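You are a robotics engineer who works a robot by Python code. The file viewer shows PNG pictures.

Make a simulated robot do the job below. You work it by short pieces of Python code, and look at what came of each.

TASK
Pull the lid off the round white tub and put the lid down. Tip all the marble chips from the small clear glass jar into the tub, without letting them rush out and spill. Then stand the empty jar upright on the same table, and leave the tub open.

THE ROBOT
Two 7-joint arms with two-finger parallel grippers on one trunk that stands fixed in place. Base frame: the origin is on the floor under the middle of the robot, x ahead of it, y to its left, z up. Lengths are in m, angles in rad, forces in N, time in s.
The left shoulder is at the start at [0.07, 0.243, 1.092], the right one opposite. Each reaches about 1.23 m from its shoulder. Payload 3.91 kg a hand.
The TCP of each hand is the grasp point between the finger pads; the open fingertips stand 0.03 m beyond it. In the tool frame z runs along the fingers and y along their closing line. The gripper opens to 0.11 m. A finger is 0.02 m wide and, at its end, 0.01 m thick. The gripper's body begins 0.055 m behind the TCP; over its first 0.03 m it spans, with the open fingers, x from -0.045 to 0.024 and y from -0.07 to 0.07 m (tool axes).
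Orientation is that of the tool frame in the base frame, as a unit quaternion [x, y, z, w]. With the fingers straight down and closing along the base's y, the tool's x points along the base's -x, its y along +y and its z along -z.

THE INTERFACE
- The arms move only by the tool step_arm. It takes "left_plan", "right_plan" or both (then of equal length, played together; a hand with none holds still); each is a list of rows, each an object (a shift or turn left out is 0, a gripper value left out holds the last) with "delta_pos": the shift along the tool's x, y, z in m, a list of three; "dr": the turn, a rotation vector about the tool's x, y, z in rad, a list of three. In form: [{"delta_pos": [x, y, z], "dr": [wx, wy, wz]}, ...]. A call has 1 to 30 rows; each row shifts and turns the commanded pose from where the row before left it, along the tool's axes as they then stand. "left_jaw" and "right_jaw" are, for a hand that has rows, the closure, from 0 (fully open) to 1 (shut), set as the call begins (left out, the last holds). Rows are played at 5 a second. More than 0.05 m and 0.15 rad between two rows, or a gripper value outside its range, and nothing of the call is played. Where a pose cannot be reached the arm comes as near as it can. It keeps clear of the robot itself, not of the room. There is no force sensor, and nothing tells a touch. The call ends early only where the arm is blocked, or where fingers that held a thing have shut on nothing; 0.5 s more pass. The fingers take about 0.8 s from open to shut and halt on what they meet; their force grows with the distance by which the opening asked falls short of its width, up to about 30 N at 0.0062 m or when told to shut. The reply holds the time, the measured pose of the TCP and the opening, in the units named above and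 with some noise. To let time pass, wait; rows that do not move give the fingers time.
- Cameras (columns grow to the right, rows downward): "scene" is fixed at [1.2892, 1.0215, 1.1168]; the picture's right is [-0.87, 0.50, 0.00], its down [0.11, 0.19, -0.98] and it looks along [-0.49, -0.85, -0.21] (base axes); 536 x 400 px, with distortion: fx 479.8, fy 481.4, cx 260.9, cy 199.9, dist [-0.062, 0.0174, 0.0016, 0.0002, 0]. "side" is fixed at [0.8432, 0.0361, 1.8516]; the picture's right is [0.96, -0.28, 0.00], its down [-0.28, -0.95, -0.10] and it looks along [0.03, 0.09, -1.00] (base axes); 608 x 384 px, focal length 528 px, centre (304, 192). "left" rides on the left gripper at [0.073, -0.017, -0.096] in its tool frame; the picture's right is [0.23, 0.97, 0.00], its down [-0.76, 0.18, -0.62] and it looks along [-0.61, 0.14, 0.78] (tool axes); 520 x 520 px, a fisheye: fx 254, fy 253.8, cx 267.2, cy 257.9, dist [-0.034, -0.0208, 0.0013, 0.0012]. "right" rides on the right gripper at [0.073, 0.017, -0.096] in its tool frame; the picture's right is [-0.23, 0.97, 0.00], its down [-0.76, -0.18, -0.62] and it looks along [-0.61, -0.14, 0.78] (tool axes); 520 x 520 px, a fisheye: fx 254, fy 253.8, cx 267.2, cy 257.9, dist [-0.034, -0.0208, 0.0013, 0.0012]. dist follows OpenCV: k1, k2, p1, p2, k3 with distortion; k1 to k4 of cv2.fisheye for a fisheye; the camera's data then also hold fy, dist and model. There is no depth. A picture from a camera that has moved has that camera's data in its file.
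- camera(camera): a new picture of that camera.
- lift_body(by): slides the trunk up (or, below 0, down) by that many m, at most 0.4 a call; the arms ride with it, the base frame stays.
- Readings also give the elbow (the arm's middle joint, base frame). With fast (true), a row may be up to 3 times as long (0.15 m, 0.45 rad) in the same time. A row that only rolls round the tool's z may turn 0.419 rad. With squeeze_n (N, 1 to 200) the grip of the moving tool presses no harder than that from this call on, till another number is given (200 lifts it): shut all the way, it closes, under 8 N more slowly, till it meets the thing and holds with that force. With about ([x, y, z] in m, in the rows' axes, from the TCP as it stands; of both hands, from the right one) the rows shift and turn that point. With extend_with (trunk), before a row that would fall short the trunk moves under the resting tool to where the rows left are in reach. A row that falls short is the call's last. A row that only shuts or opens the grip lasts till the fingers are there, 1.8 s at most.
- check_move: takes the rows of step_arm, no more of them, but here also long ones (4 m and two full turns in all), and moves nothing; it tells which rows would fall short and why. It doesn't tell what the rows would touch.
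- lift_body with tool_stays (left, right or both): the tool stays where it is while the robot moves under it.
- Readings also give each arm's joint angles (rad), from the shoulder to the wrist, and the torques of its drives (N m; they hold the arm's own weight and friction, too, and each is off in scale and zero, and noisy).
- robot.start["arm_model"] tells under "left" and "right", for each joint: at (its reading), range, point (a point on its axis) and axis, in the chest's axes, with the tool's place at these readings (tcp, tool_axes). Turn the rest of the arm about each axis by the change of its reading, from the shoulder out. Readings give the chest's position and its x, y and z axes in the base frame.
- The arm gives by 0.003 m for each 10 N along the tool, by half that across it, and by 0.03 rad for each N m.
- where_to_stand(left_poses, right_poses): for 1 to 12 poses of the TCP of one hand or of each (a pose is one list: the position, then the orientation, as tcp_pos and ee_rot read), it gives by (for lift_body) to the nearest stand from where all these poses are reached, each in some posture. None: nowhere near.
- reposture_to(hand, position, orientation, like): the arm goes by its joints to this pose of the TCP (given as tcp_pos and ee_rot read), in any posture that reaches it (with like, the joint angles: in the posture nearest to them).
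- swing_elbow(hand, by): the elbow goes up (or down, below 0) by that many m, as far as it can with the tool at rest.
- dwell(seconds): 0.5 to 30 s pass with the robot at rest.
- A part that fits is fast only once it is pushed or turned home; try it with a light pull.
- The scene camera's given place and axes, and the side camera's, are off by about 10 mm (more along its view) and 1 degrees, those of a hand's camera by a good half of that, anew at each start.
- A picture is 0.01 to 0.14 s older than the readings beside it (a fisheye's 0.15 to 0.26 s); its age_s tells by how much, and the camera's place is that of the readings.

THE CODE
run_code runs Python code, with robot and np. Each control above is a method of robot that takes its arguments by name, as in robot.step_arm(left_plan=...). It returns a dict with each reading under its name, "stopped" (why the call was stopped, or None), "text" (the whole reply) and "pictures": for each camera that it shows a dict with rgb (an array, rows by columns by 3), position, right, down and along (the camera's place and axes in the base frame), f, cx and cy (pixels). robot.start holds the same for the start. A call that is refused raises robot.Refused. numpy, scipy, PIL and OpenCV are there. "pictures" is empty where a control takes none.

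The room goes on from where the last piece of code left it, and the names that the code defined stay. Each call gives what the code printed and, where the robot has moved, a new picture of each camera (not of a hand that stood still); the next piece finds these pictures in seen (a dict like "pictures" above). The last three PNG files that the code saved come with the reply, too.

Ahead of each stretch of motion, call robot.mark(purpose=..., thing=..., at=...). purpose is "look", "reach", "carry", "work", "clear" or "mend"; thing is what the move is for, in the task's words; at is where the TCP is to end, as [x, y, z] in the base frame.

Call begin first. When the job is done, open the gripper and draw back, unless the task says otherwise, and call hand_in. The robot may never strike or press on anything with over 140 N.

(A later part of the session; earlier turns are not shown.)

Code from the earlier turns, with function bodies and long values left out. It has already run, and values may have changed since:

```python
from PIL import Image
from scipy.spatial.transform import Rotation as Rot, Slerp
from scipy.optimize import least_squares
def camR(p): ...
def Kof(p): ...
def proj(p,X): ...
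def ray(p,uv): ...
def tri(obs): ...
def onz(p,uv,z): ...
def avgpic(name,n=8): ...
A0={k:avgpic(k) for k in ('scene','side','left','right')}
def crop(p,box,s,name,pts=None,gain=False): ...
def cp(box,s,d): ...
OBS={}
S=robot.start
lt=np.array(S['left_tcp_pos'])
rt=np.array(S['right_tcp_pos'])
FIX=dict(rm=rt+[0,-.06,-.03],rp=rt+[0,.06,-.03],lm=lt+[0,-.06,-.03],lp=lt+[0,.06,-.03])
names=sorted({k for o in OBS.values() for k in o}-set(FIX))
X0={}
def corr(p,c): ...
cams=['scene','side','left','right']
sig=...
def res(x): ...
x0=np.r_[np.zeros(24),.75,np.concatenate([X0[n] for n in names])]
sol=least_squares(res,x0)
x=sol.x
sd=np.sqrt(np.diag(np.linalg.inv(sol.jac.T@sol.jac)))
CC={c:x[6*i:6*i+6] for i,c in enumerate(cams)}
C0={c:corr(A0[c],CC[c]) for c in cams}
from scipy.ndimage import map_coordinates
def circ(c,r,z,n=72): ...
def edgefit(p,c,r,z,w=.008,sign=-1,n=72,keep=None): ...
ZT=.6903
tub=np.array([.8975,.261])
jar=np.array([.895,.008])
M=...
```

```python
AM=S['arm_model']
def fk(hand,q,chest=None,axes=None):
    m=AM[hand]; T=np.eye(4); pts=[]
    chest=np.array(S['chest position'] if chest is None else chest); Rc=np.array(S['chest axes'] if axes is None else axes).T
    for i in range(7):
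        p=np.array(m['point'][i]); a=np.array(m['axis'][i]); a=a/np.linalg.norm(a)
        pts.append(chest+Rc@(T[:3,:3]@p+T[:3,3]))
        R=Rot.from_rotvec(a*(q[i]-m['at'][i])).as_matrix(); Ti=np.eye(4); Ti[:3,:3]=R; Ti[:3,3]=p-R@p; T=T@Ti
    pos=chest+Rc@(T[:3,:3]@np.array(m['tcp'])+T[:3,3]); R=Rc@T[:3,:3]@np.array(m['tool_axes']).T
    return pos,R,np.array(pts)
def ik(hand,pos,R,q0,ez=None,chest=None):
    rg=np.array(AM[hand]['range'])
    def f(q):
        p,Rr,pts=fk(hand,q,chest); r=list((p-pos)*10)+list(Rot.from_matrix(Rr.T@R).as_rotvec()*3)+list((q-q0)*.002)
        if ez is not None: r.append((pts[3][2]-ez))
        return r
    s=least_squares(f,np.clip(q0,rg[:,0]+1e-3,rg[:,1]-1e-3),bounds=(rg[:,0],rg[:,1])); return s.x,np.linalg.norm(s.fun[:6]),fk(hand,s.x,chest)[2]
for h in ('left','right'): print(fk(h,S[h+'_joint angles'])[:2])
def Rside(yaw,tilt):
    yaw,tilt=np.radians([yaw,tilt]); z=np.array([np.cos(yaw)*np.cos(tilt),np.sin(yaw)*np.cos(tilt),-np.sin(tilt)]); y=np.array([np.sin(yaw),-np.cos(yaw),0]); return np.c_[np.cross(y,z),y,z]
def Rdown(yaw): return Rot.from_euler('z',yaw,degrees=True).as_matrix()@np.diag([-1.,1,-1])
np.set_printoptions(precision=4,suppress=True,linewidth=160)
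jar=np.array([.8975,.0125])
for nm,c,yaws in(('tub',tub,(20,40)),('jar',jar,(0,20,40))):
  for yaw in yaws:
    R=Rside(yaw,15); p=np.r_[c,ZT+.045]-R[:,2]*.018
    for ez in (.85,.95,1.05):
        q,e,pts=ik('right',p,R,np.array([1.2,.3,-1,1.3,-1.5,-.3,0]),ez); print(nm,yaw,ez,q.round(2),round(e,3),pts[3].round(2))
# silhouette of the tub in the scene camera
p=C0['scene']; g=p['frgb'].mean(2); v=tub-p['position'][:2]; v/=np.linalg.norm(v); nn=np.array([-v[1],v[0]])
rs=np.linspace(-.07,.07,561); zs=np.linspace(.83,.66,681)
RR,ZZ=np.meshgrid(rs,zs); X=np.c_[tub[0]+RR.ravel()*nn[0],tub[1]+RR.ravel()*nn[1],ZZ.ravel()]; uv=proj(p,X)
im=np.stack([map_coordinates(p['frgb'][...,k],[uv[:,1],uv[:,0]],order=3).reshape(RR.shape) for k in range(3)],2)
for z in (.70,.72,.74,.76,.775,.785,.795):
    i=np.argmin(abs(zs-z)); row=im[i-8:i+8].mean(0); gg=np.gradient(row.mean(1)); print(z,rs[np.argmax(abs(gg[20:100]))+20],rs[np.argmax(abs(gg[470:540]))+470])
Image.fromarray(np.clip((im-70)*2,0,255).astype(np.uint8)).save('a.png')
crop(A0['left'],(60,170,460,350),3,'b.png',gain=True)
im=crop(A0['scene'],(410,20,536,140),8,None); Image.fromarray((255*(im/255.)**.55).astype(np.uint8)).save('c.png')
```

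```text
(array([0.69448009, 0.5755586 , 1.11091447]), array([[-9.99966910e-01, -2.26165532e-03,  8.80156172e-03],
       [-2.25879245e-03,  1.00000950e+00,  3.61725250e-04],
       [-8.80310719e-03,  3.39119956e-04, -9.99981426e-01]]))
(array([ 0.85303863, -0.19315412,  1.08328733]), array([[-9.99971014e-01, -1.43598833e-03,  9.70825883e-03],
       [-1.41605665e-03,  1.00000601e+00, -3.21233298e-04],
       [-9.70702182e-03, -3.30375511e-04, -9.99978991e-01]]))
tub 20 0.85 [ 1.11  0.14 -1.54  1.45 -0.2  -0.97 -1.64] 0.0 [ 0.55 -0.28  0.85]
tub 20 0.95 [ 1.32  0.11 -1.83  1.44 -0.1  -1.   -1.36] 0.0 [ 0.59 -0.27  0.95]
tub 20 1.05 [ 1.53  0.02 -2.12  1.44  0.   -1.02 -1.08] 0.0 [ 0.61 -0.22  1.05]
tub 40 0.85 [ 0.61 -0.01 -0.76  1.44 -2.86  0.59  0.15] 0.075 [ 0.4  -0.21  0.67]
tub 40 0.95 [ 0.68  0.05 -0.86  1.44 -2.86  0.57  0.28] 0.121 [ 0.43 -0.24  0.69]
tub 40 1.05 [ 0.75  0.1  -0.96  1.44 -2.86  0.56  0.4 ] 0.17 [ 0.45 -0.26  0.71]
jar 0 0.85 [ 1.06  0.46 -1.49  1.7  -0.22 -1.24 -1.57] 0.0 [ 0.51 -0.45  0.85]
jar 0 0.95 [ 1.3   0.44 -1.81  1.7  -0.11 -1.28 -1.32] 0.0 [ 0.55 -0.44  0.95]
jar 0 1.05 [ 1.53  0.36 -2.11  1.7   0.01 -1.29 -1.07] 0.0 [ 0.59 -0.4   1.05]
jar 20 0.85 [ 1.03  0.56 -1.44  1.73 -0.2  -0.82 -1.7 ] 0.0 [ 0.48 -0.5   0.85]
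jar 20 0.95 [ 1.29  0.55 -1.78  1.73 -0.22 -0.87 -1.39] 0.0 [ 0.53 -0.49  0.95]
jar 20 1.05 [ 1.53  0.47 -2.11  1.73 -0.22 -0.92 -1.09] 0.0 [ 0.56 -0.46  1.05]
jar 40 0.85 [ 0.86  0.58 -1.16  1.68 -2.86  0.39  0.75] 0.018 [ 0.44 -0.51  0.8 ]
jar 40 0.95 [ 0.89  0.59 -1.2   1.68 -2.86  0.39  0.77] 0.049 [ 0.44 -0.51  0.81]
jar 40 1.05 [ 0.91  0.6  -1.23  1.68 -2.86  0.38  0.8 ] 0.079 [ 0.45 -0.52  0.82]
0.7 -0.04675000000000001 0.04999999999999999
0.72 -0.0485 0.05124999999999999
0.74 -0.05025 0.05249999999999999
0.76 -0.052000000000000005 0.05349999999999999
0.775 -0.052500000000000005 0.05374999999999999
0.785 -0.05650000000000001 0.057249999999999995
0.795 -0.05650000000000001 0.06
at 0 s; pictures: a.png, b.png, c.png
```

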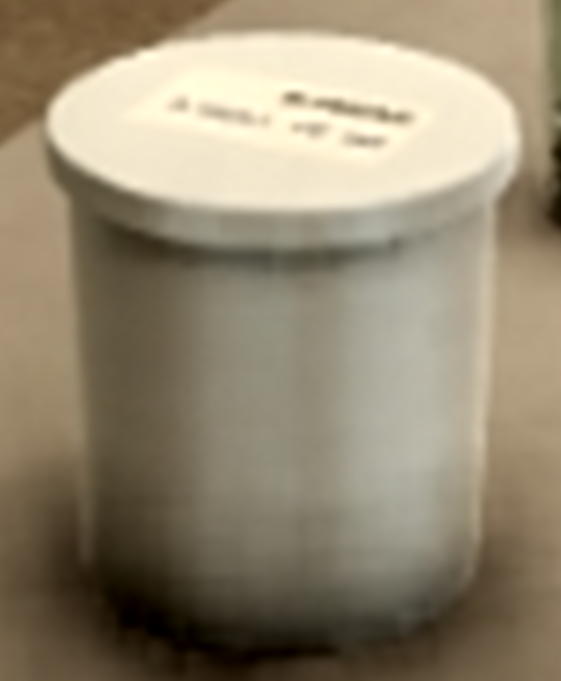

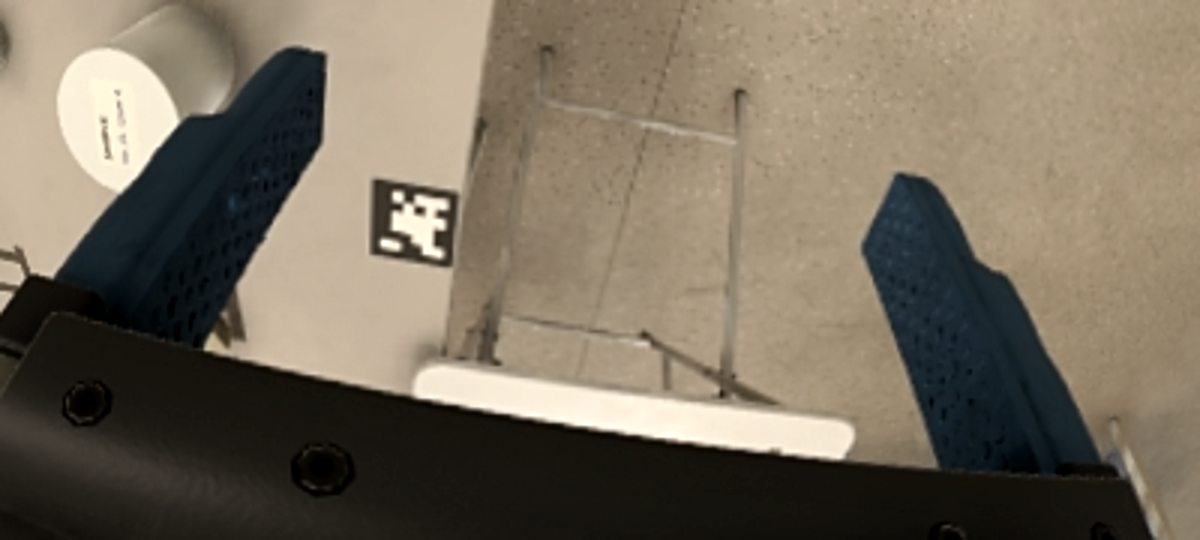

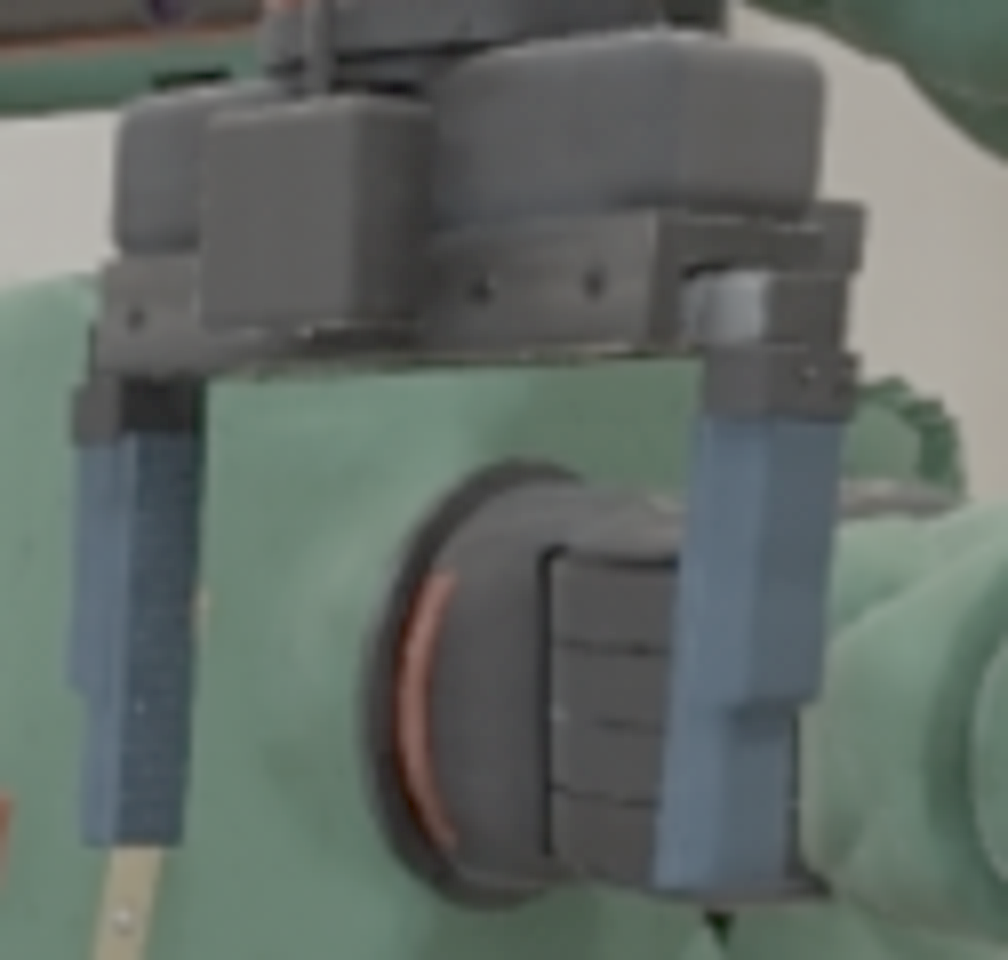

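```python
def read(n=6):
    rs=[robot.camera(camera='side') for _ in range(n)]; o={}
    for h in('left','right'):
        o[h]=(np.mean([r[h+'_tcp_pos'] for r in rs],0),Rot.from_quat([r[h+'_ee_rot'] for r in rs]).mean().as_matrix())
        o[h+'_gap']=np.mean([r[h+'_finger_gap'] for r in rs]); o[h+'_q']=np.mean([r[h+'_joint angles'] for r in rs],0); o[h+'_tau']=np.mean([r[h+'_joint torques'] for r in rs],0)
    o['last']=rs[-1]; return o
st=read(); print(st['left'],st['right'])
CMD={h:st[h] for h in('left','right')}
def rows(start,poses):
    p,R=start; out=[]
    for p2,R2 in poses:
        out.append(dict(delta_pos=(R.T@(p2-p)).tolist(),dr=Rot.from_matrix(R.T@R2).as_rotvec().tolist())); p,R=p2,R2
    return out
def mx(rw): return len(rw),round(max(np.linalg.norm(r['delta_pos']) for r in rw),4),round(max(np.linalg.norm(r['dr']) for r in rw),4)
def ease(n,a=.25):
    t=(np.arange(n)+.5)/n; v=np.minimum(1,np.minimum(t,1-t)/a); return np.cumsum(v)/v.sum()
def bez(P,s):
    P=[np.array(p,float) for p in P]
    while len(P)>1: P=[a*(1-s)+b*s for a,b in zip(P,P[1:])]
    return P[0]
def path(start,end,n,via=(),a=.25):
    sl=Slerp([0,1],Rot.from_matrix([start[1],end[1]]))
    return [(bez([start[0],*via,end[0]],s),sl(min(s,1)).as_matrix()) for s in ease(n,a)]
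def go(left=None,right=None,**kw):
    global LAST
    for h,ps in(('left',left),('right',right)):
        if ps is not None: kw[h+'_plan']=rows(CMD[h],ps)
    r=robot.step_arm(**kw); LAST=r
    print('t',r['time_s'],'stopped',r['stopped'])
    for h,ps in(('left',left),('right',right)):
        if ps is not None:
            CMD[h]=ps[-1]
            print(h,r[h+'_tcp_pos'],'err',np.array(r[h+'_tcp_pos'])-CMD[h][0],Rot.from_matrix(Rot.from_quat(r[h+'_ee_rot']).as_matrix()@CMD[h][1].T).as_rotvec(),'gap',r[h+'_finger_gap'],'\n q',r[h+'_joint angles'],'tau',r[h+'_joint torques'],'elbow',r[h+'_elbow'])
    if r['stopped']: print(r['text'])
    return r
YAW=35; Rt=Rside(YAW,15); ptub=np.r_[tub,ZT+.043]-Rt[:,2]*.017; pre=ptub-Rt[:,2]*.075
q0=np.array(S['right_joint angles']); q1,e,pts=ik('right',pre,Rt,np.array([1.3,.1,-1.8,1.44,-.1,-1,-1.3]),.97); print(q1,e,pts[3],pre)
ss=np.linspace(0,1,101); Rs=[fk('right',q0+(q1-q0)*s)[1] for s in ss]
d0=Rot.from_matrix(CMD['right'][1]@Rs[0].T).as_rotvec()
Rs=Rot.from_matrix([Rot.from_rotvec(d0*(1-s)).as_matrix()@R for s,R in zip(ss,Rs)])
L=np.r_[0,np.cumsum((Rs[:-1].inv()*Rs[1:]).magnitude())]; print(L[-1]); sl=Slerp(L/L[-1],Rs)
PR=[(bez([CMD['right'][0],[.80,-.02,1.05],pre-Rt[:,2]*.07+[0,0,.10],pre],s),sl(min(s,1)).as_matrix()) for s in ease(26,.15)]
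PR[-1]=(pre,Rt)
PR2=path(CMD['right'],(pre,Rt),24,via=[[.80,-.02,1.05],pre-Rt[:,2]*.07+[0,0,.10]],a=.15)
for PP in (PR,PR2):
    rw=rows(CMD['right'],PP); print(mx(rw)); print(robot.check_move(right_plan=rw)['text'])
    q=q0
    for i,(p,R) in enumerate(PP):
        q,e,pts=ik('right',p,R,q)
        if i%2: print(p,R[:,2].round(2),q.round(2),round(e,3),pts[3].round(2))
```

```text
Traceback (most recent call last):
  File "code7", line 8, in <module>
    st=read(); print(st['left'],st['right'])
  File "code7", line 5, in read
    o[h]=(np.mean([r[h+'_tcp_pos'] for r in rs],0),Rot.from_quat([r[h+'_ee_rot'] for r in rs]).mean().as_matrix())
                   ~^^^^^^^^^^^^^^
KeyError: 'left_tcp_pos'
at 0 s; pictures: none, as the robot has not moved
```

```python
r=robot.camera(camera='side'); print(r.keys(),r['text'])
def pose(r,h): return (np.array(r[h+'_tcp_pos']),Rot.from_quat(r[h+'_ee_rot']).as_matrix())
CMD={h:pose(S,h) for h in('left','right')}
def rows(start,poses):
    p,R=start; out=[]
    for p2,R2 in poses:
        out.append(dict(delta_pos=(R.T@(p2-p)).tolist(),dr=Rot.from_matrix(R.T@R2).as_rotvec().tolist())); p,R=p2,R2
    return out
def mx(rw): return len(rw),round(max(np.linalg.norm(r['delta_pos']) for r in rw),4),round(max(np.linalg.norm(r['dr']) for r in rw),4)
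def ease(n,a=.25):
    t=(np.arange(n)+.5)/n; v=np.minimum(1,np.minimum(t,1-t)/a); return np.cumsum(v)/v.sum()
def bez(P,s):
    P=[np.array(p,float) for p in P]
    while len(P)>1: P=[a*(1-s)+b*s for a,b in zip(P,P[1:])]
    return P[0]
def path(start,end,n,via=(),a=.25):
    sl=Slerp([0,1],Rot.from_matrix([start[1],end[1]]))
    return [(bez([start[0],*via,end[0]],s),sl(min(s,1)).as_matrix()) for s in ease(n,a)]
def go(left=None,right=None,**kw):
    global LAST
    for h,ps in(('left',left),('right',right)):
        if ps is not None: kw[h+'_plan']=rows(CMD[h],ps)
    r=robot.step_arm(**kw); LAST=r
    print('t',r['time_s'],'stopped',r['stopped'])
    for h,ps in(('left',left),('right',right)):
        if ps is not None:
            CMD[h]=ps[-1]
            print(h,r[h+'_tcp_pos'],'err',np.array(r[h+'_tcp_pos'])-CMD[h][0],Rot.from_matrix(Rot.from_quat(r[h+'_ee_rot']).as_matrix()@CMD[h][1].T).as_rotvec(),'gap',r[h+'_finger_gap'],'\n q',r[h+'_joint angles'],'tau',r[h+'_joint torques'],'elbow',r[h+'_elbow'])
    if r['stopped']: print(r['text'])
    return r
YAW=35; Rt=Rside(YAW,15); ptub=np.r_[tub,ZT+.043]-Rt[:,2]*.017; pre=ptub-Rt[:,2]*.075
q0=np.array(S['right_joint angles']); q1,e,pts=ik('right',pre,Rt,np.array([1.3,.1,-1.8,1.44,-.1,-1,-1.3]),.97); print(q1,e,pts[3],pre)
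ss=np.linspace(0,1,101); Rs=[fk('right',q0+(q1-q0)*s)[1] for s in ss]
d0=Rot.from_matrix(CMD['right'][1]@Rs[0].T).as_rotvec()
Rs=Rot.from_matrix([Rot.from_rotvec(d0*(1-s)).as_matrix()@R for s,R in zip(ss,Rs)])
L=np.r_[0,np.cumsum((Rs[:-1].inv()*Rs[1:]).magnitude())]; print(L[-1]); sl=Slerp(L/L[-1],Rs)
PR=[(bez([CMD['right'][0],[.80,-.02,1.05],pre-Rt[:,2]*.07+[0,0,.10],pre],s),sl(min(s,1)).as_matrix()) for s in ease(26,.15)]
PR[-1]=(pre,Rt)
PR2=path(CMD['right'],(pre,Rt),24,via=[[.80,-.02,1.05],pre-Rt[:,2]*.07+[0,0,.10]],a=.15)
for PP in (PR,PR2):
    rw=rows(CMD['right'],PP); print(mx(rw)); print(robot.check_move(right_plan=rw)['text'])
    q=q0
    for i,(p,R) in enumerate(PP):
        q,e,pts=ik('right',p,R,q)
        if i%2: print(p,R[:,2].round(2),q.round(2),round(e,3),pts[3].round(2))
```

```text
dict_keys(['stopped', 'text', 'taken', 'pictures']) taken
[ 1.3588  0.2852 -1.8565  1.6713 -0.1843 -0.8089 -1.3811] 5.243013172018472e-07 [ 0.5843 -0.3596  0.97  ] [0.8247 0.21   0.7571]
3.690169486230777
(26, np.float64(0.0269), np.float64(0.167))
every row is in reach
[ 0.86   -0.1807  1.0723] [ 0.05 -0.02 -1.  ] [ 1.46  0.58 -1.08  1.53  1.4  -1.99  0.81] 0.0 [ 0.54 -0.51  1.06]
[ 0.8474 -0.1443  1.0637] [ 0.18 -0.08 -0.98] [ 1.47  0.57 -1.13  1.63  1.29 -1.93  0.67] 0.0 [ 0.54 -0.51  1.06]
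[ 0.8327 -0.097   1.047 ] [ 0.34 -0.14 -0.93] [ 1.49  0.55 -1.21  1.73  1.16 -1.86  0.49] 0.0 [ 0.55 -0.49  1.07]
[ 0.8202 -0.0502  1.0247] [ 0.49 -0.16 -0.85] [ 1.51  0.52 -1.31  1.81  1.01 -1.79  0.31] 0.0 [ 0.56 -0.48  1.07]
[ 0.81   -0.0049  0.9978] [ 0.62 -0.15 -0.77] [ 1.53  0.48 -1.43  1.87  0.87 -1.71  0.13] 0.0 [ 0.57 -0.46  1.08]
[0.8024 0.0383 0.9673] [ 0.73 -0.11 -0.67] [ 1.56  0.43 -1.55  1.9   0.73 -1.62 -0.05] 0.0 [ 0.58 -0.43  1.09]
[0.7976 0.0786 0.9339] [ 0.82 -0.04 -0.57] [ 1.58  0.38 -1.68  1.91  0.59 -1.52 -0.22] 0.0 [ 0.59 -0.41  1.09]
[0.7959 0.1152 0.8987] [ 0.87  0.05 -0.48] [ 1.61  0.33 -1.8   1.9   0.45 -1.41 -0.38] 0.0 [ 0.59 -0.38  1.1 ]
[0.7975 0.1474 0.8626] [ 0.9   0.17 -0.4 ] [ 1.63  0.27 -1.93  1.87  0.3  -1.29 -0.53] 0.0 [ 0.6  -0.35  1.11]
[0.8026 0.1744 0.8265] [ 0.89  0.29 -0.34] [ 1.65  0.22 -2.05  1.82  0.16 -1.16 -0.67] 0.0 [ 0.6  -0.33  1.12]
[0.8115 0.1954 0.7913] [ 0.86  0.42 -0.29] [ 1.67  0.16 -2.17  1.75 -0.   -1.03 -0.78] 0.0 [ 0.61 -0.3   1.12]
[0.821  0.2071 0.7654] [ 0.81  0.52 -0.26] [ 1.68  0.12 -2.25  1.69 -0.15 -0.92 -0.85] 0.0 [ 0.61 -0.28  1.13]
[0.8247 0.21   0.7571] [ 0.79  0.55 -0.26] [ 1.68  0.11 -2.28  1.67 -0.2  -0.88 -0.87] 0.0 [ 0.61 -0.27  1.13]
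(24, np.float64(0.029), np.float64(0.1301))
right hand would fall short: row 23 (row 23: the arm would meet the robot's body; short by 0.007 m and 0.052 rad; another posture of the arm reaches the last pose; with extend_with the robot looks for a place from which the rows are in reach)
[ 0.8592 -0.1787  1.0719] [-0.01  0.04 -1.  ] [ 1.44  0.57 -1.04  1.5   1.46 -2.    0.94] 0.0 [ 0.54 -0.51  1.05]
[ 0.8447 -0.136   1.0612] [-0.03  0.17 -0.98] [ 1.39  0.54 -0.98  1.53  1.52 -1.93  1.18] 0.0 [ 0.54 -0.5   1.03]
[ 0.8293 -0.0849  1.0418] [-0.03  0.33 -0.94] [ 1.31  0.52 -0.93  1.59  1.55 -1.81  1.45] 0.0 [ 0.54 -0.48  0.99]
[ 0.8164 -0.0347  1.0161] [ 0.01  0.48 -0.88] [ 1.23  0.49 -0.89  1.65  1.53 -1.65  1.7 ] 0.0 [ 0.54 -0.47  0.95]
[0.8065 0.0135 0.9854] [ 0.08  0.6  -0.8 ] [ 1.13  0.46 -0.86  1.71  1.46 -1.49  1.94] 0.0 [ 0.53 -0.46  0.9 ]
[0.7996 0.0589 0.9509] [ 0.17  0.69 -0.7 ] [ 1.03  0.42 -0.85  1.77  1.33 -1.32  2.17] 0.0 [ 0.51 -0.44  0.85]
[0.7962 0.1004 0.9136] [ 0.29  0.75 -0.6 ] [ 0.92  0.37 -0.83  1.8   1.14 -1.17  2.4 ] 0.0 [ 0.49 -0.41  0.8 ]
[0.7966 0.1371 0.8749] [ 0.41  0.76 -0.5 ] [ 0.8   0.3  -0.81  1.81  0.91 -1.04  2.63] 0.0 [ 0.46 -0.37  0.74]
[0.8009 0.168  0.8357] [ 0.54  0.73 -0.41] [ 0.66  0.2  -0.76  1.8   0.65 -0.95  2.84] 0.0 [ 0.42 -0.32  0.69]
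[0.8096 0.1922 0.7974] [ 0.67  0.67 -0.33] [ 0.52  0.06 -0.68  1.75  0.39 -0.86  3.  ] 0.0 [ 0.36 -0.25  0.64]
[0.8204 0.2065 0.7669] [ 0.76  0.59 -0.27] [ 0.37 -0.14 -0.53  1.69  0.19 -0.79  3.  ] 0.0 [ 0.29 -0.15  0.61]
[0.8247 0.21   0.7571] [ 0.79  0.55 -0.26] [ 0.33 -0.2  -0.47  1.67  0.13 -0.76  3.  ] 0.0 [ 0.27 -0.12  0.6 ]
at 0 s; pictures: scene, side
```

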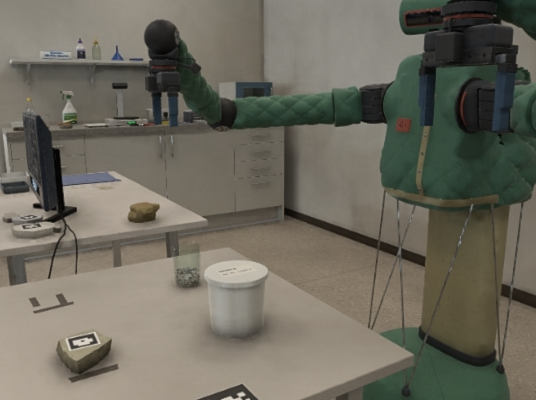

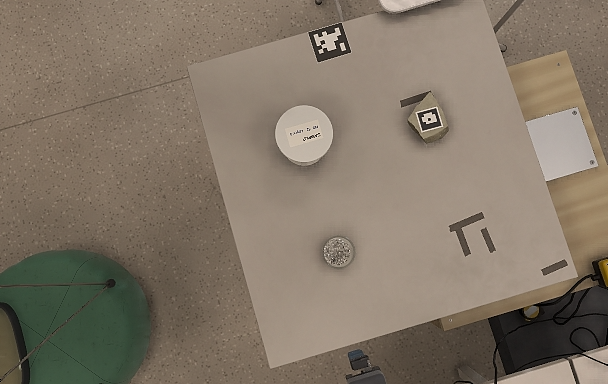

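```python
PR=[(bez([CMD['right'][0],[.80,-.02,1.05],pre-Rt[:,2]*.07+[0,0,.08],pre],s),sl(min(s,1)).as_matrix()) for s in ease(30,.13)]
PR[-1]=(pre,Rt)
print(mx(rows(CMD['right'],PR)))
robot.mark(purpose='reach',thing='round white tub',at=ptub.tolist())
r=go(right=PR,right_jaw=0)
A1={k:avgpic(k) for k in('scene','side','right')}; S1=r
```

```text
(30, np.float64(0.0232), np.float64(0.1414))
t 7.2 stopped None
right [0.8221, 0.2098, 0.7583] err [-0.0026 -0.0002  0.0012] [0.0039 0.0043 0.0003] gap 0.1103 
 q [1.658, 0.155, -2.222, 1.709, -0.195, -0.895, -0.941] tau [50.62, 1.05, 16.67, -0.84, -1.25, -0.78, 0.05] elbow [0.6108, -0.2975, 1.1159]
at 7 s; pictures: scene, right, side
```

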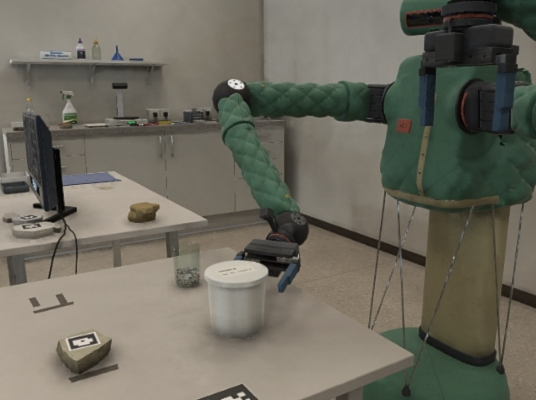

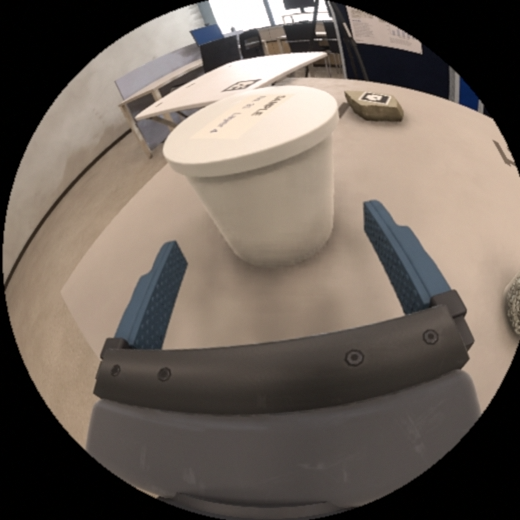

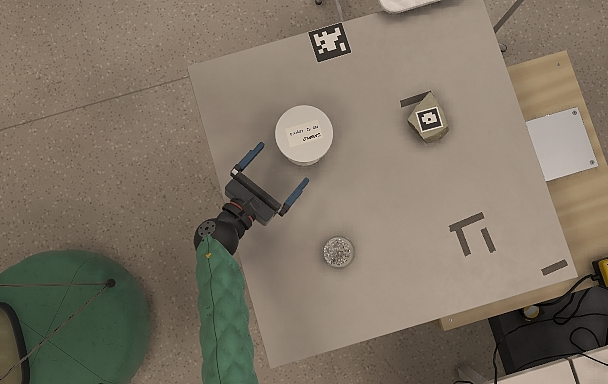

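```python
print(S1['text'])
C1={c:corr(A1[c],CC[c]) for c in A1}
def pads(ps,gap=.11):
    p,R=ps; L=[]
    for s in(-1,1):
        for x_ in(-.01,.01):
            for z_ in np.linspace(-.04,.03,15): L.append([x_,s*gap/2,z_])
        for x_ in np.linspace(-.01,.01,5): L.append([x_,s*gap/2,.03])
        L.append([.01,s*(gap/2+.01),.03])
    return p+np.array(L)@R.T
M=np.vstack([circ(tub,.0582,.8003),circ(tub,.0582,.7915),circ(tub,.0478,ZT),pads(pose(S1,'right'))])
crop(C1['right'],(140,70,420,300),5,'a.png',proj(C1['right'],M))
crop(C1['side'],(215,95,345,230),8,'b.png',proj(C1['side'],M))
crop(C1['scene'],(190,215,320,345),8,'c.png',proj(C1['scene'],M))
```

```text
time_s: 7.2
left_tcp_pos: [0.7058, 0.5761, 1.1017]
left_ee_rot: [0.0, 1.0, -0.001, -0.001]
left_finger_gap: 0.11
left_joint angles: [1.435, 1.234, -0.988, 1.717, 1.587, -2.021, 0.471]
left_joint torques: [32.89, 5.53, 17.93, 2.16, 0.37, -0.32, -0.18]
left_elbow: [0.2811, 0.7432, 1.0825]
right_tcp_pos: [0.8221, 0.2098, 0.7583]
right_ee_rot: [0.757, 0.237, 0.579, -0.185]
right_finger_gap: 0.1103
right_joint angles: [1.658, 0.155, -2.222, 1.709, -0.195, -0.895, -0.941]
right_joint torques: [50.62, 1.05, 16.67, -0.84, -1.25, -0.78, 0.05]
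right_elbow: [0.6108, -0.2975, 1.1159]
right joints allow a turn about the tool's z of: [4.538, -2.443]
trunk travel left (down, up): [-0.537, 0.403]
chest position: [0.0109, 0.0048, 1.0893]
chest axes: [[1.0, 0.0, -0.0095], [0.0, 1.0, -0.0045], [0.0095, 0.0045, 0.9999]]
at 7 s; pictures: a.png, b.png, c.png
```

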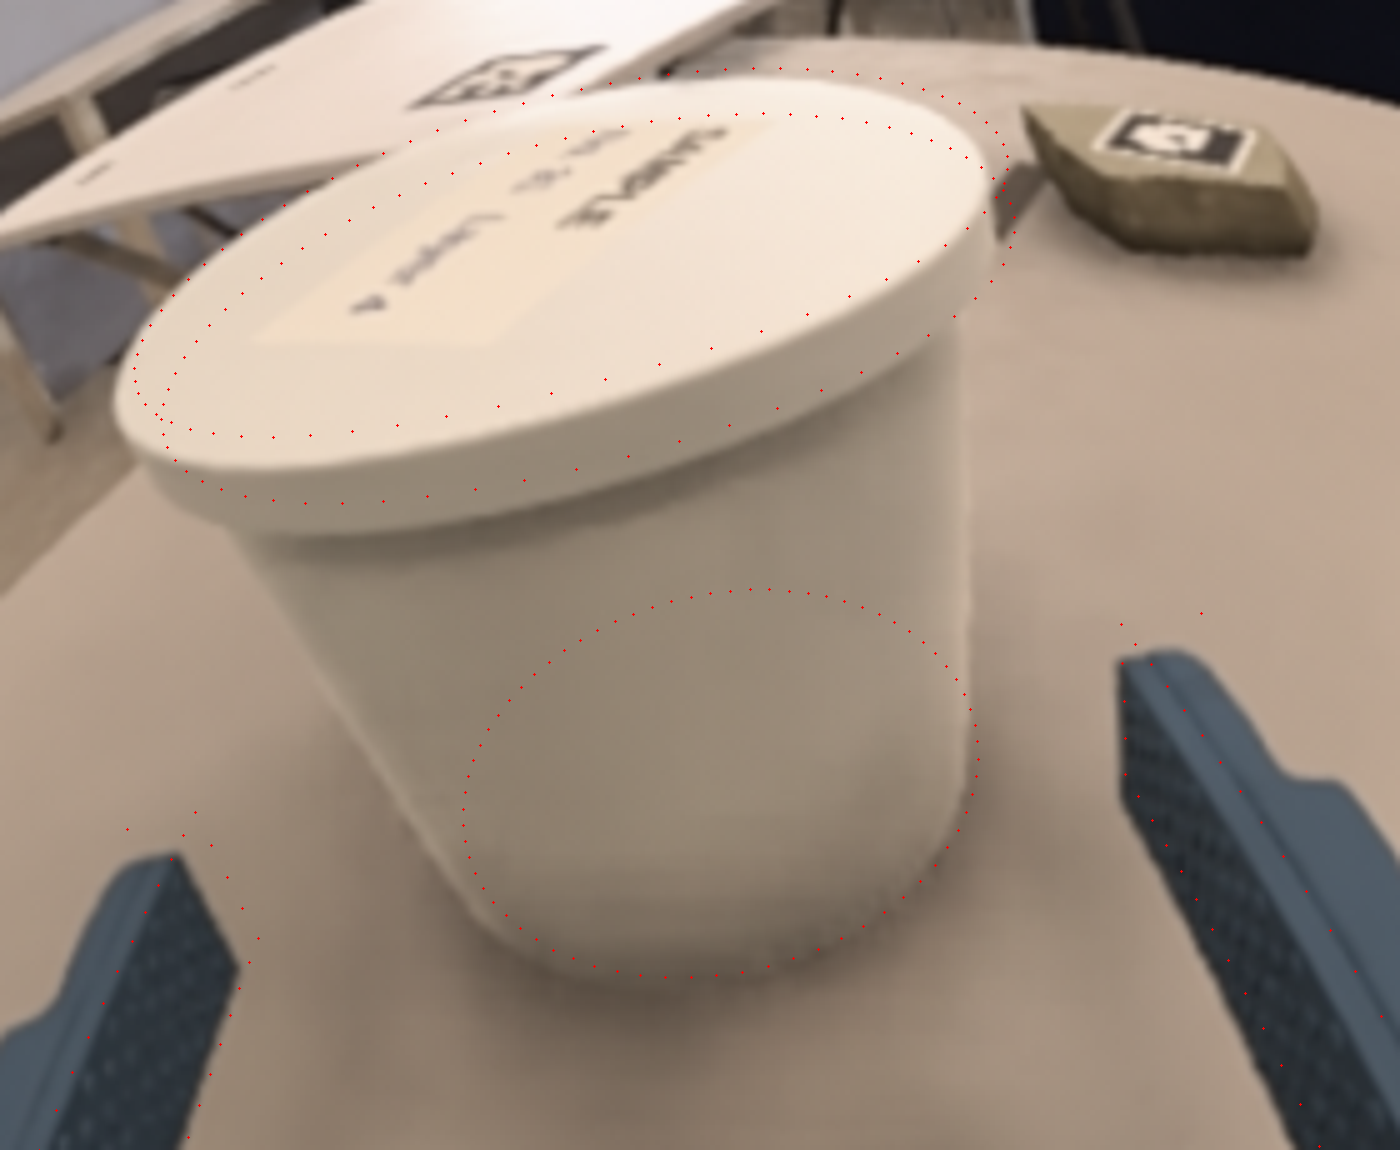

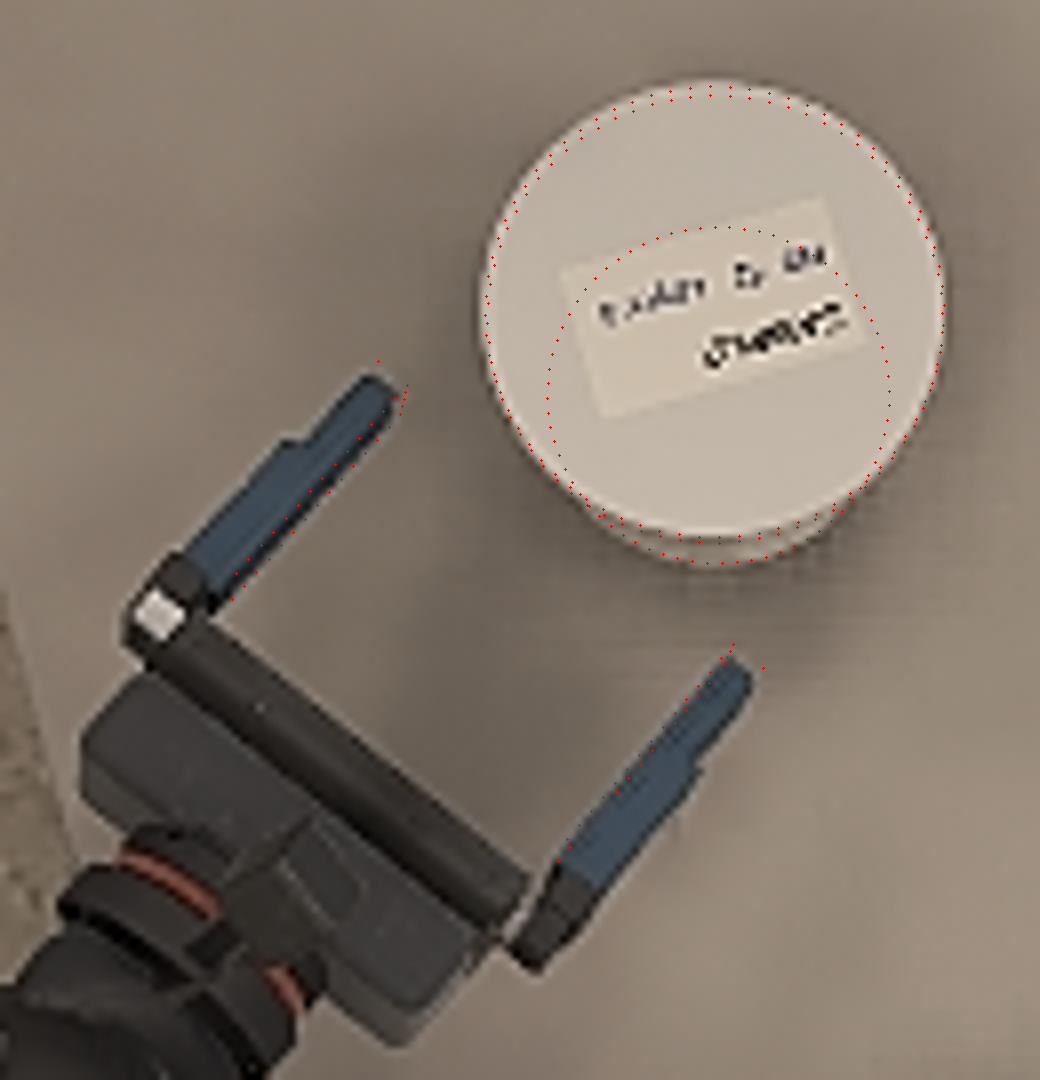

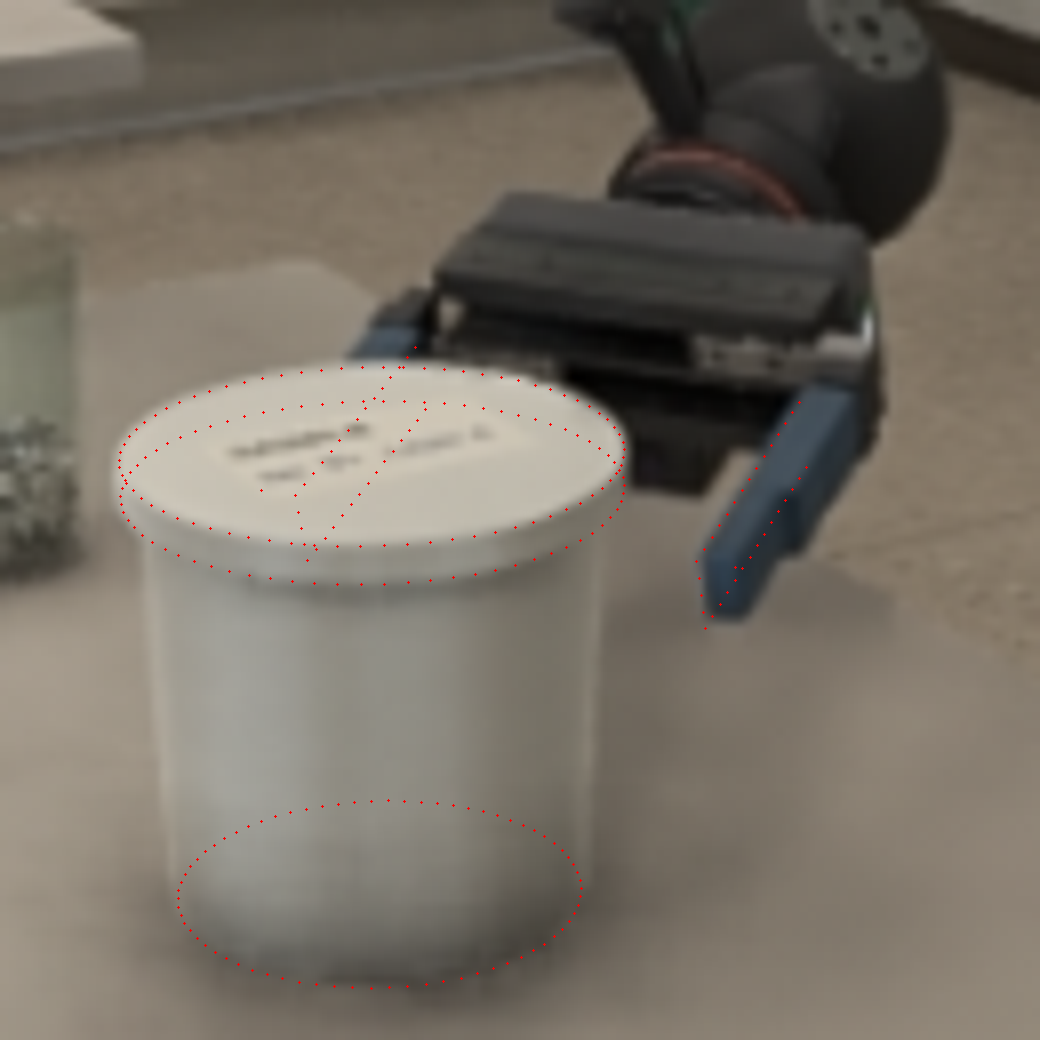

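```python
VIEWS=[]
def addview(cam,pic,pts={},tool=[],edges={}):
    VIEWS.append(dict(cam=cam,pic=pic,pts=pts,tool=tool,edges=edges))
def cl(box,s,l): return np.array([[box[0]+(v[0]+.5)/s-.5, box[1]+(v[1]+.5)/s-.5] for v in l])
def edgepts(p,c,r,z,angs,w=4,sign=-1):
    g=p['frgb'].mean(2)**2.2; out=[]
    for a in np.radians(angs):
        X=np.array([[c[0]+r*np.cos(b),c[1]+r*np.sin(b),z] for b in(a,a+.01)]+[[c[0]+(r+.001)*np.cos(a),c[1]+(r+.001)*np.sin(a),z]]); uv=proj(p,X)
        t=uv[1]-uv[0]; n=np.array([t[1],-t[0]]); n/=np.linalg.norm(n); n*=np.sign(n@(uv[2]-uv[0]))
        ts=np.linspace(-w,w,161); U=uv[0]+ts[:,None]*n; v=map_coordinates(g,[U[:,1],U[:,0]],order=3); i=(np.gradient(v)*sign).argmax()
        if 3<i<157: out.append(U[i])
    return np.array(out)
def base(c): return {k:v for k,v in OBS[c].items() if k not in FIX and k!='lid'}
pl0,pr0,pr1=pose(S,'left'),pose(S,'right'),pose(S1,'right')
o=OBS['scene']
addview('scene',A0['scene'],base('scene'),[(pr0,(0,-.06),o['rm'],.7),(pr0,(0,.06),o['rp'],.7),(pl0,(0,-.06),o['lm'],.7),(pl0,(0,.06),o['lp'],.7),(pr1,(-.01,-.055),cl((190,215),8,[(709,619)])[0],.6)],{'top':edgepts(C0['scene'],tub,.0582,.8003,range(0,360,20),2)})
addview('side',A0['side'],{**base('side'),**cp((215,95),8,dict(L1=(559,268),L2=(823,196),L3=(868,342),L4=(604,421)))},[(pr1,(0,-.0595),cl((215,95),8,[(386,381)])[0],.7),(pr1,(0,.0595),cl((215,95),8,[(744,664)])[0],.7)],{'top':edgepts(C0['side'],tub,.0582,.8003,range(0,360,20),2)})
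tl=cl((60,170),3,[(327,54),(323,142),(897,173),(862,246)])
addview('left',A0['left'],base('left'),[(pl0,k,u,.4) for k,u in zip([(.01,-.055),(-.01,-.055),(.01,.055),(-.01,.055)],tl)],{'top':edgepts(C0['left'],tub,.0582,.8003,range(110,340,20),2)})
addview('right',A0['right'],base('right'),[],{'top':edgepts(C0['right'],tub,.0582,.8003,range(170,380,20),2)})
tr=cl((140,70),5,[(178,852),(239,970),(1117,661),(1121,797)])
addview('right',A1['right'],{**cp((140,70),5,dict(rock=(1176,139),L1=(250,344),L4=(494,344),L3=(772,121))),'NL':np.array([61,292.])},[(pr1,k,u,.4) for k,u in zip([(.01,-.055),(-.01,-.055),(.01,.055),(-.01,.055)],tr)],
  {'top':np.vstack([edgepts(C1['right'],tub,.0582,.8003,list(range(70,141,14))+list(range(170,260,10))+list(range(300,340,14)),9)]),'bot':cl((140,70),5,[(180,508),(215,523),(350,535),(500,517),(650,482),(800,428),(900,372)])})
def ba(verbose=True):
    global CC,G,PT,VC
    names=sorted({k for v in VIEWS for k in v['pts']}); nv=len(VIEWS)
    P0=[tri([(corr(v['pic'],CC[v['cam']]),v['pts'][n]) for v in VIEWS if n in v['pts']])[0] for n in names]
    gn=['zt','tip','cx','cy','ztop','zbot','R']; g0=[.69,.028,.8975,.261,.8,.7915,.058]
    def unpack(x):
        return {c:x[6*i:6*i+6] for i,c in enumerate(cams)},dict(zip(gn,x[24:31])),x[31:31+6*nv].reshape(nv,6),dict(zip(names,x[31+6*nv:].reshape(-1,3)))
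    def res(x,show=False):
        cc,g,vc,pt=unpack(x); r=[]
        for c in cams: r+=list(cc[c]/sig[c])
        r.append((g['tip']-.03)/.003)
        for v,c6 in zip(VIEWS,vc):
            q=corr(corr(v['pic'],cc[v['cam']]),c6); r+=list(c6/np.r_[[.0005]*3,[.0015]*3])
            if v['pts']:
                e=proj(q,[pt[n] for n in v['pts']])-np.array(list(v['pts'].values())); r+=list(e.ravel()/.5)
                if show: print(v['cam'],'pts',np.abs(e).max().round(2))
            for ps,k,u,s_ in v['tool']:
                e=proj(q,ps[0]+ps[1]@[k[0],k[1],g['tip']])[0]-u; r+=list(e/s_)
                if show: print('   tool',e.round(2))
            for k,U in v['edges'].items():
                Cc=proj(q,circ((g['cx'],g['cy']),g['R'],g['z'+k],360)); i=np.argmin(((U[:,None]-Cc[None])**2).sum(2),1); t=Cc[(i+1)%360]-Cc[i-1]; t/=np.linalg.norm(t,axis=1)[:,None]; d=U-Cc[i]
                e=d[:,0]*t[:,1]-d[:,1]*t[:,0]; r+=list(e/.4)
                if show: print('   edge',k,e.mean().round(2),e.std().round(2))
        for n in names:
            if n[0]=='L': r.append((pt[n][2]-g['ztop'])/.0004)
            elif n!='rock': r.append((pt[n][2]-g['zt'])/.0005)
        return np.array(r)
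    x0=np.r_[np.concatenate([CC[c] for c in cams]),g0,np.zeros(6*nv),np.concatenate(P0)]
    s=least_squares(res,x0,loss='soft_l1',x_scale=.001); sd=np.sqrt(np.diag(np.linalg.inv(s.jac.T@s.jac)))
    CC,G,VC,PT=unpack(s.x); res(s.x,verbose); print(s.cost,{k:round(float(v),4) for k,v in G.items()},sd[24:31])
    for c in cams: print(c,CC[c])
ba()
tub=np.array([G['cx'],G['cy']]); ZT=G['zt']
C1={c:corr(A1[c],CC[c]) for c in A1}
M=np.vstack([circ(tub,G['R'],G['ztop']),circ(tub,G['R'],G['zbot']),circ(tub,.0478,ZT),circ(tub,.0515,ZT+.053)])
crop(C1['right'],(140,70,420,300),5,'a.png',proj(C1['right'],M))
print(pr1[1].T@(np.r_[tub,ZT+.043]-pr1[0]))
```

```text
scene pts 0.84
   tool [ 0.04 -0.55]
   tool [-0.1  -0.03]
   tool [ 0.48 -0.23]
   tool [-0.65 -1.27]
   tool [-0.26  0.04]
   edge top -0.04 0.19
side pts 1.16
   tool [-0.45  1.73]
   tool [-1.28  1.22]
   edge top -0.07 0.24
left pts 0.6
   tool [ 0.02 -0.71]
   tool [0.25 1.05]
   tool [ 0.19 -1.21]
   tool [-0.98  0.83]
   edge top 0.02 0.15
right pts 0.41
   edge top 0.02 0.18
right pts 0.68
   tool [ 0.02 -0.84]
   tool [0.99 0.42]
   tool [-0.28 -1.53]
   tool [-0.11  1.2 ]
   edge top -0.41 2.2
   edge bot 0.01 0.38
77.04654837178023 {'zt': 0.6891, 'tip': 0.0306, 'cx': 0.9, 'cy': 0.2628, 'ztop': 0.7995, 'zbot': 0.7898, 'R': 0.0585} [0.0008 0.0009 0.0008 0.0007 0.0005 0.0006 0.0002]
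scene [-0.0016  0.0013  0.0131  0.0042  0.0074  0.0063]
side [-0.0004 -0.0036  0.0024  0.0089 -0.0079 -0.002 ]
left [ 0.0017  0.0021  0.0067  0.0064 -0.0023 -0.0009]
right [ 0.     -0.0064  0.0027 -0.0053 -0.0014  0.0051]
[-0.0008  0.0014  0.0978]
at 7 s; pictures: a.png
```

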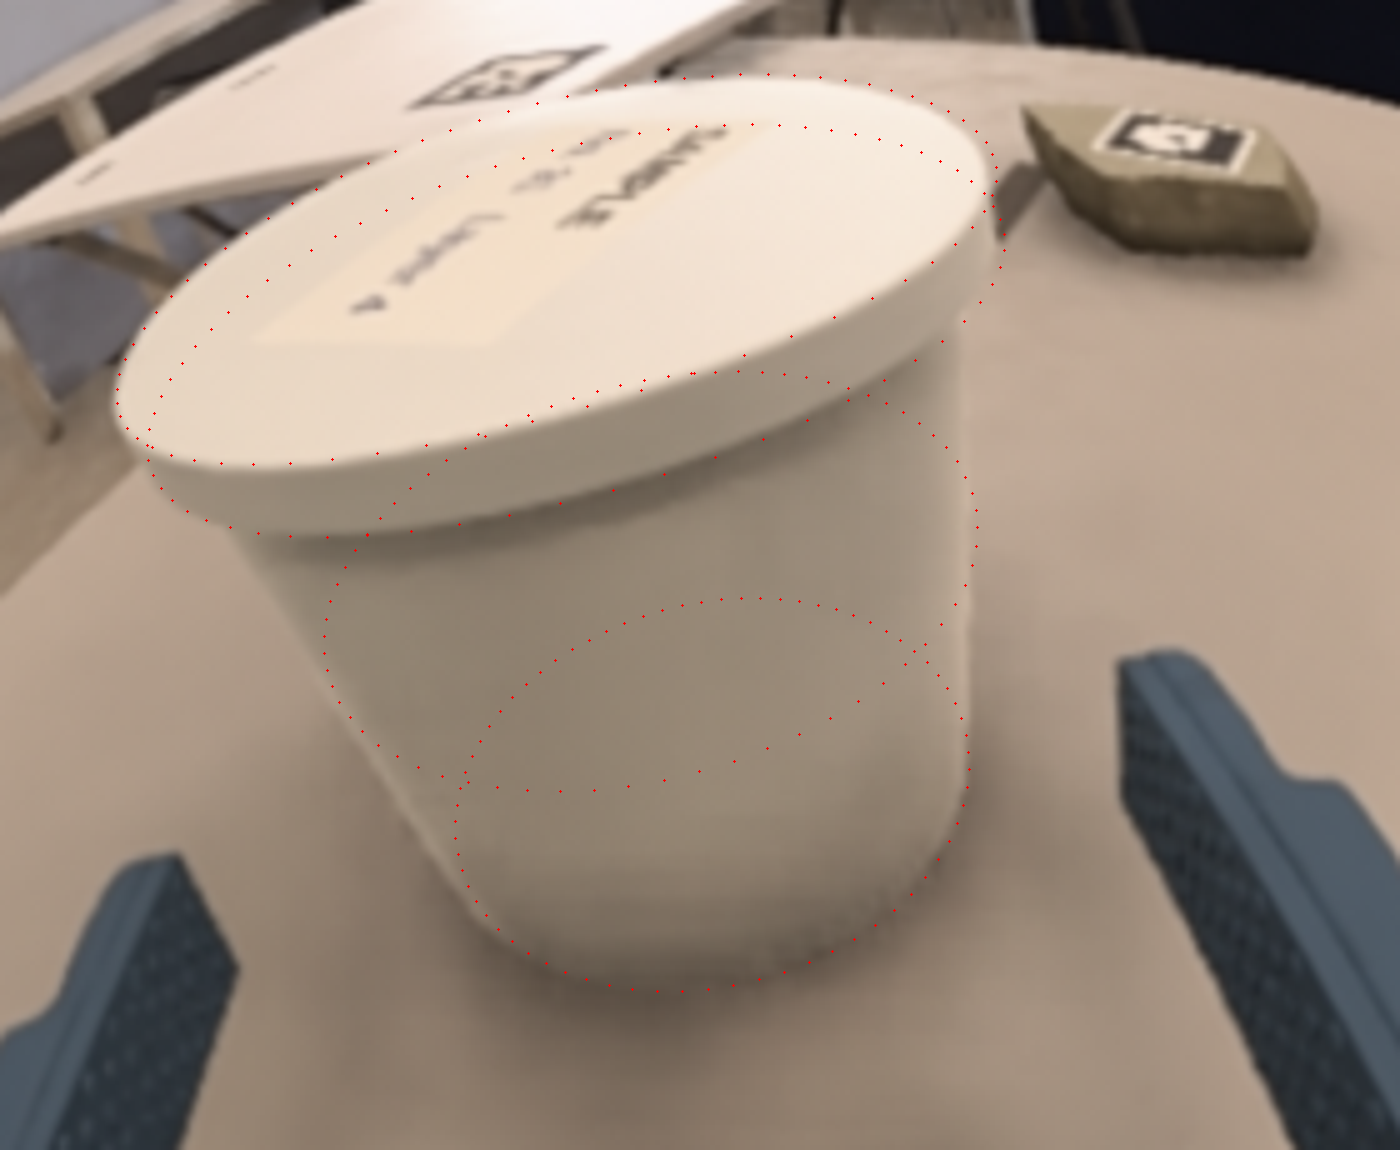

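```python
meas=pr1
tgt=meas[0]+meas[1]@np.array([-.001,.0011,.082])
robot.mark(purpose='reach',thing='round white tub',at=tgt.tolist())
r=go(right=path(CMD['right'],(CMD['right'][0]+tgt-meas[0],Rt),8,a=.35))
A2={k:avgpic(k,4) for k in('right',)}; S2=r
q=corr(A2['right'],CC['right']); crop(q,(60,60,460,400),3,'a.png',proj(q,M))
ps=pose(r,'right'); print(ps[1].T@(np.r_[tub,ZT+.043]-ps[0]))
```

```text
t 9.1 stopped None
right [0.8881, 0.2536, 0.7379] err [-0.0018 -0.0009  0.0031] [-0.0025  0.0006 -0.0005] gap 0.1103 
 q [1.595, 0.063, -2.206, 1.473, -0.206, -0.773, -0.925] tau [52.06, 3.18, 15.92, -3.6, -1.05, -0.66, 0.07] elbow [0.6155, -0.2487, 1.0826]
[-0.0017 -0.0007  0.016 ]
at 9 s; pictures: scene, right, side, a.png
```

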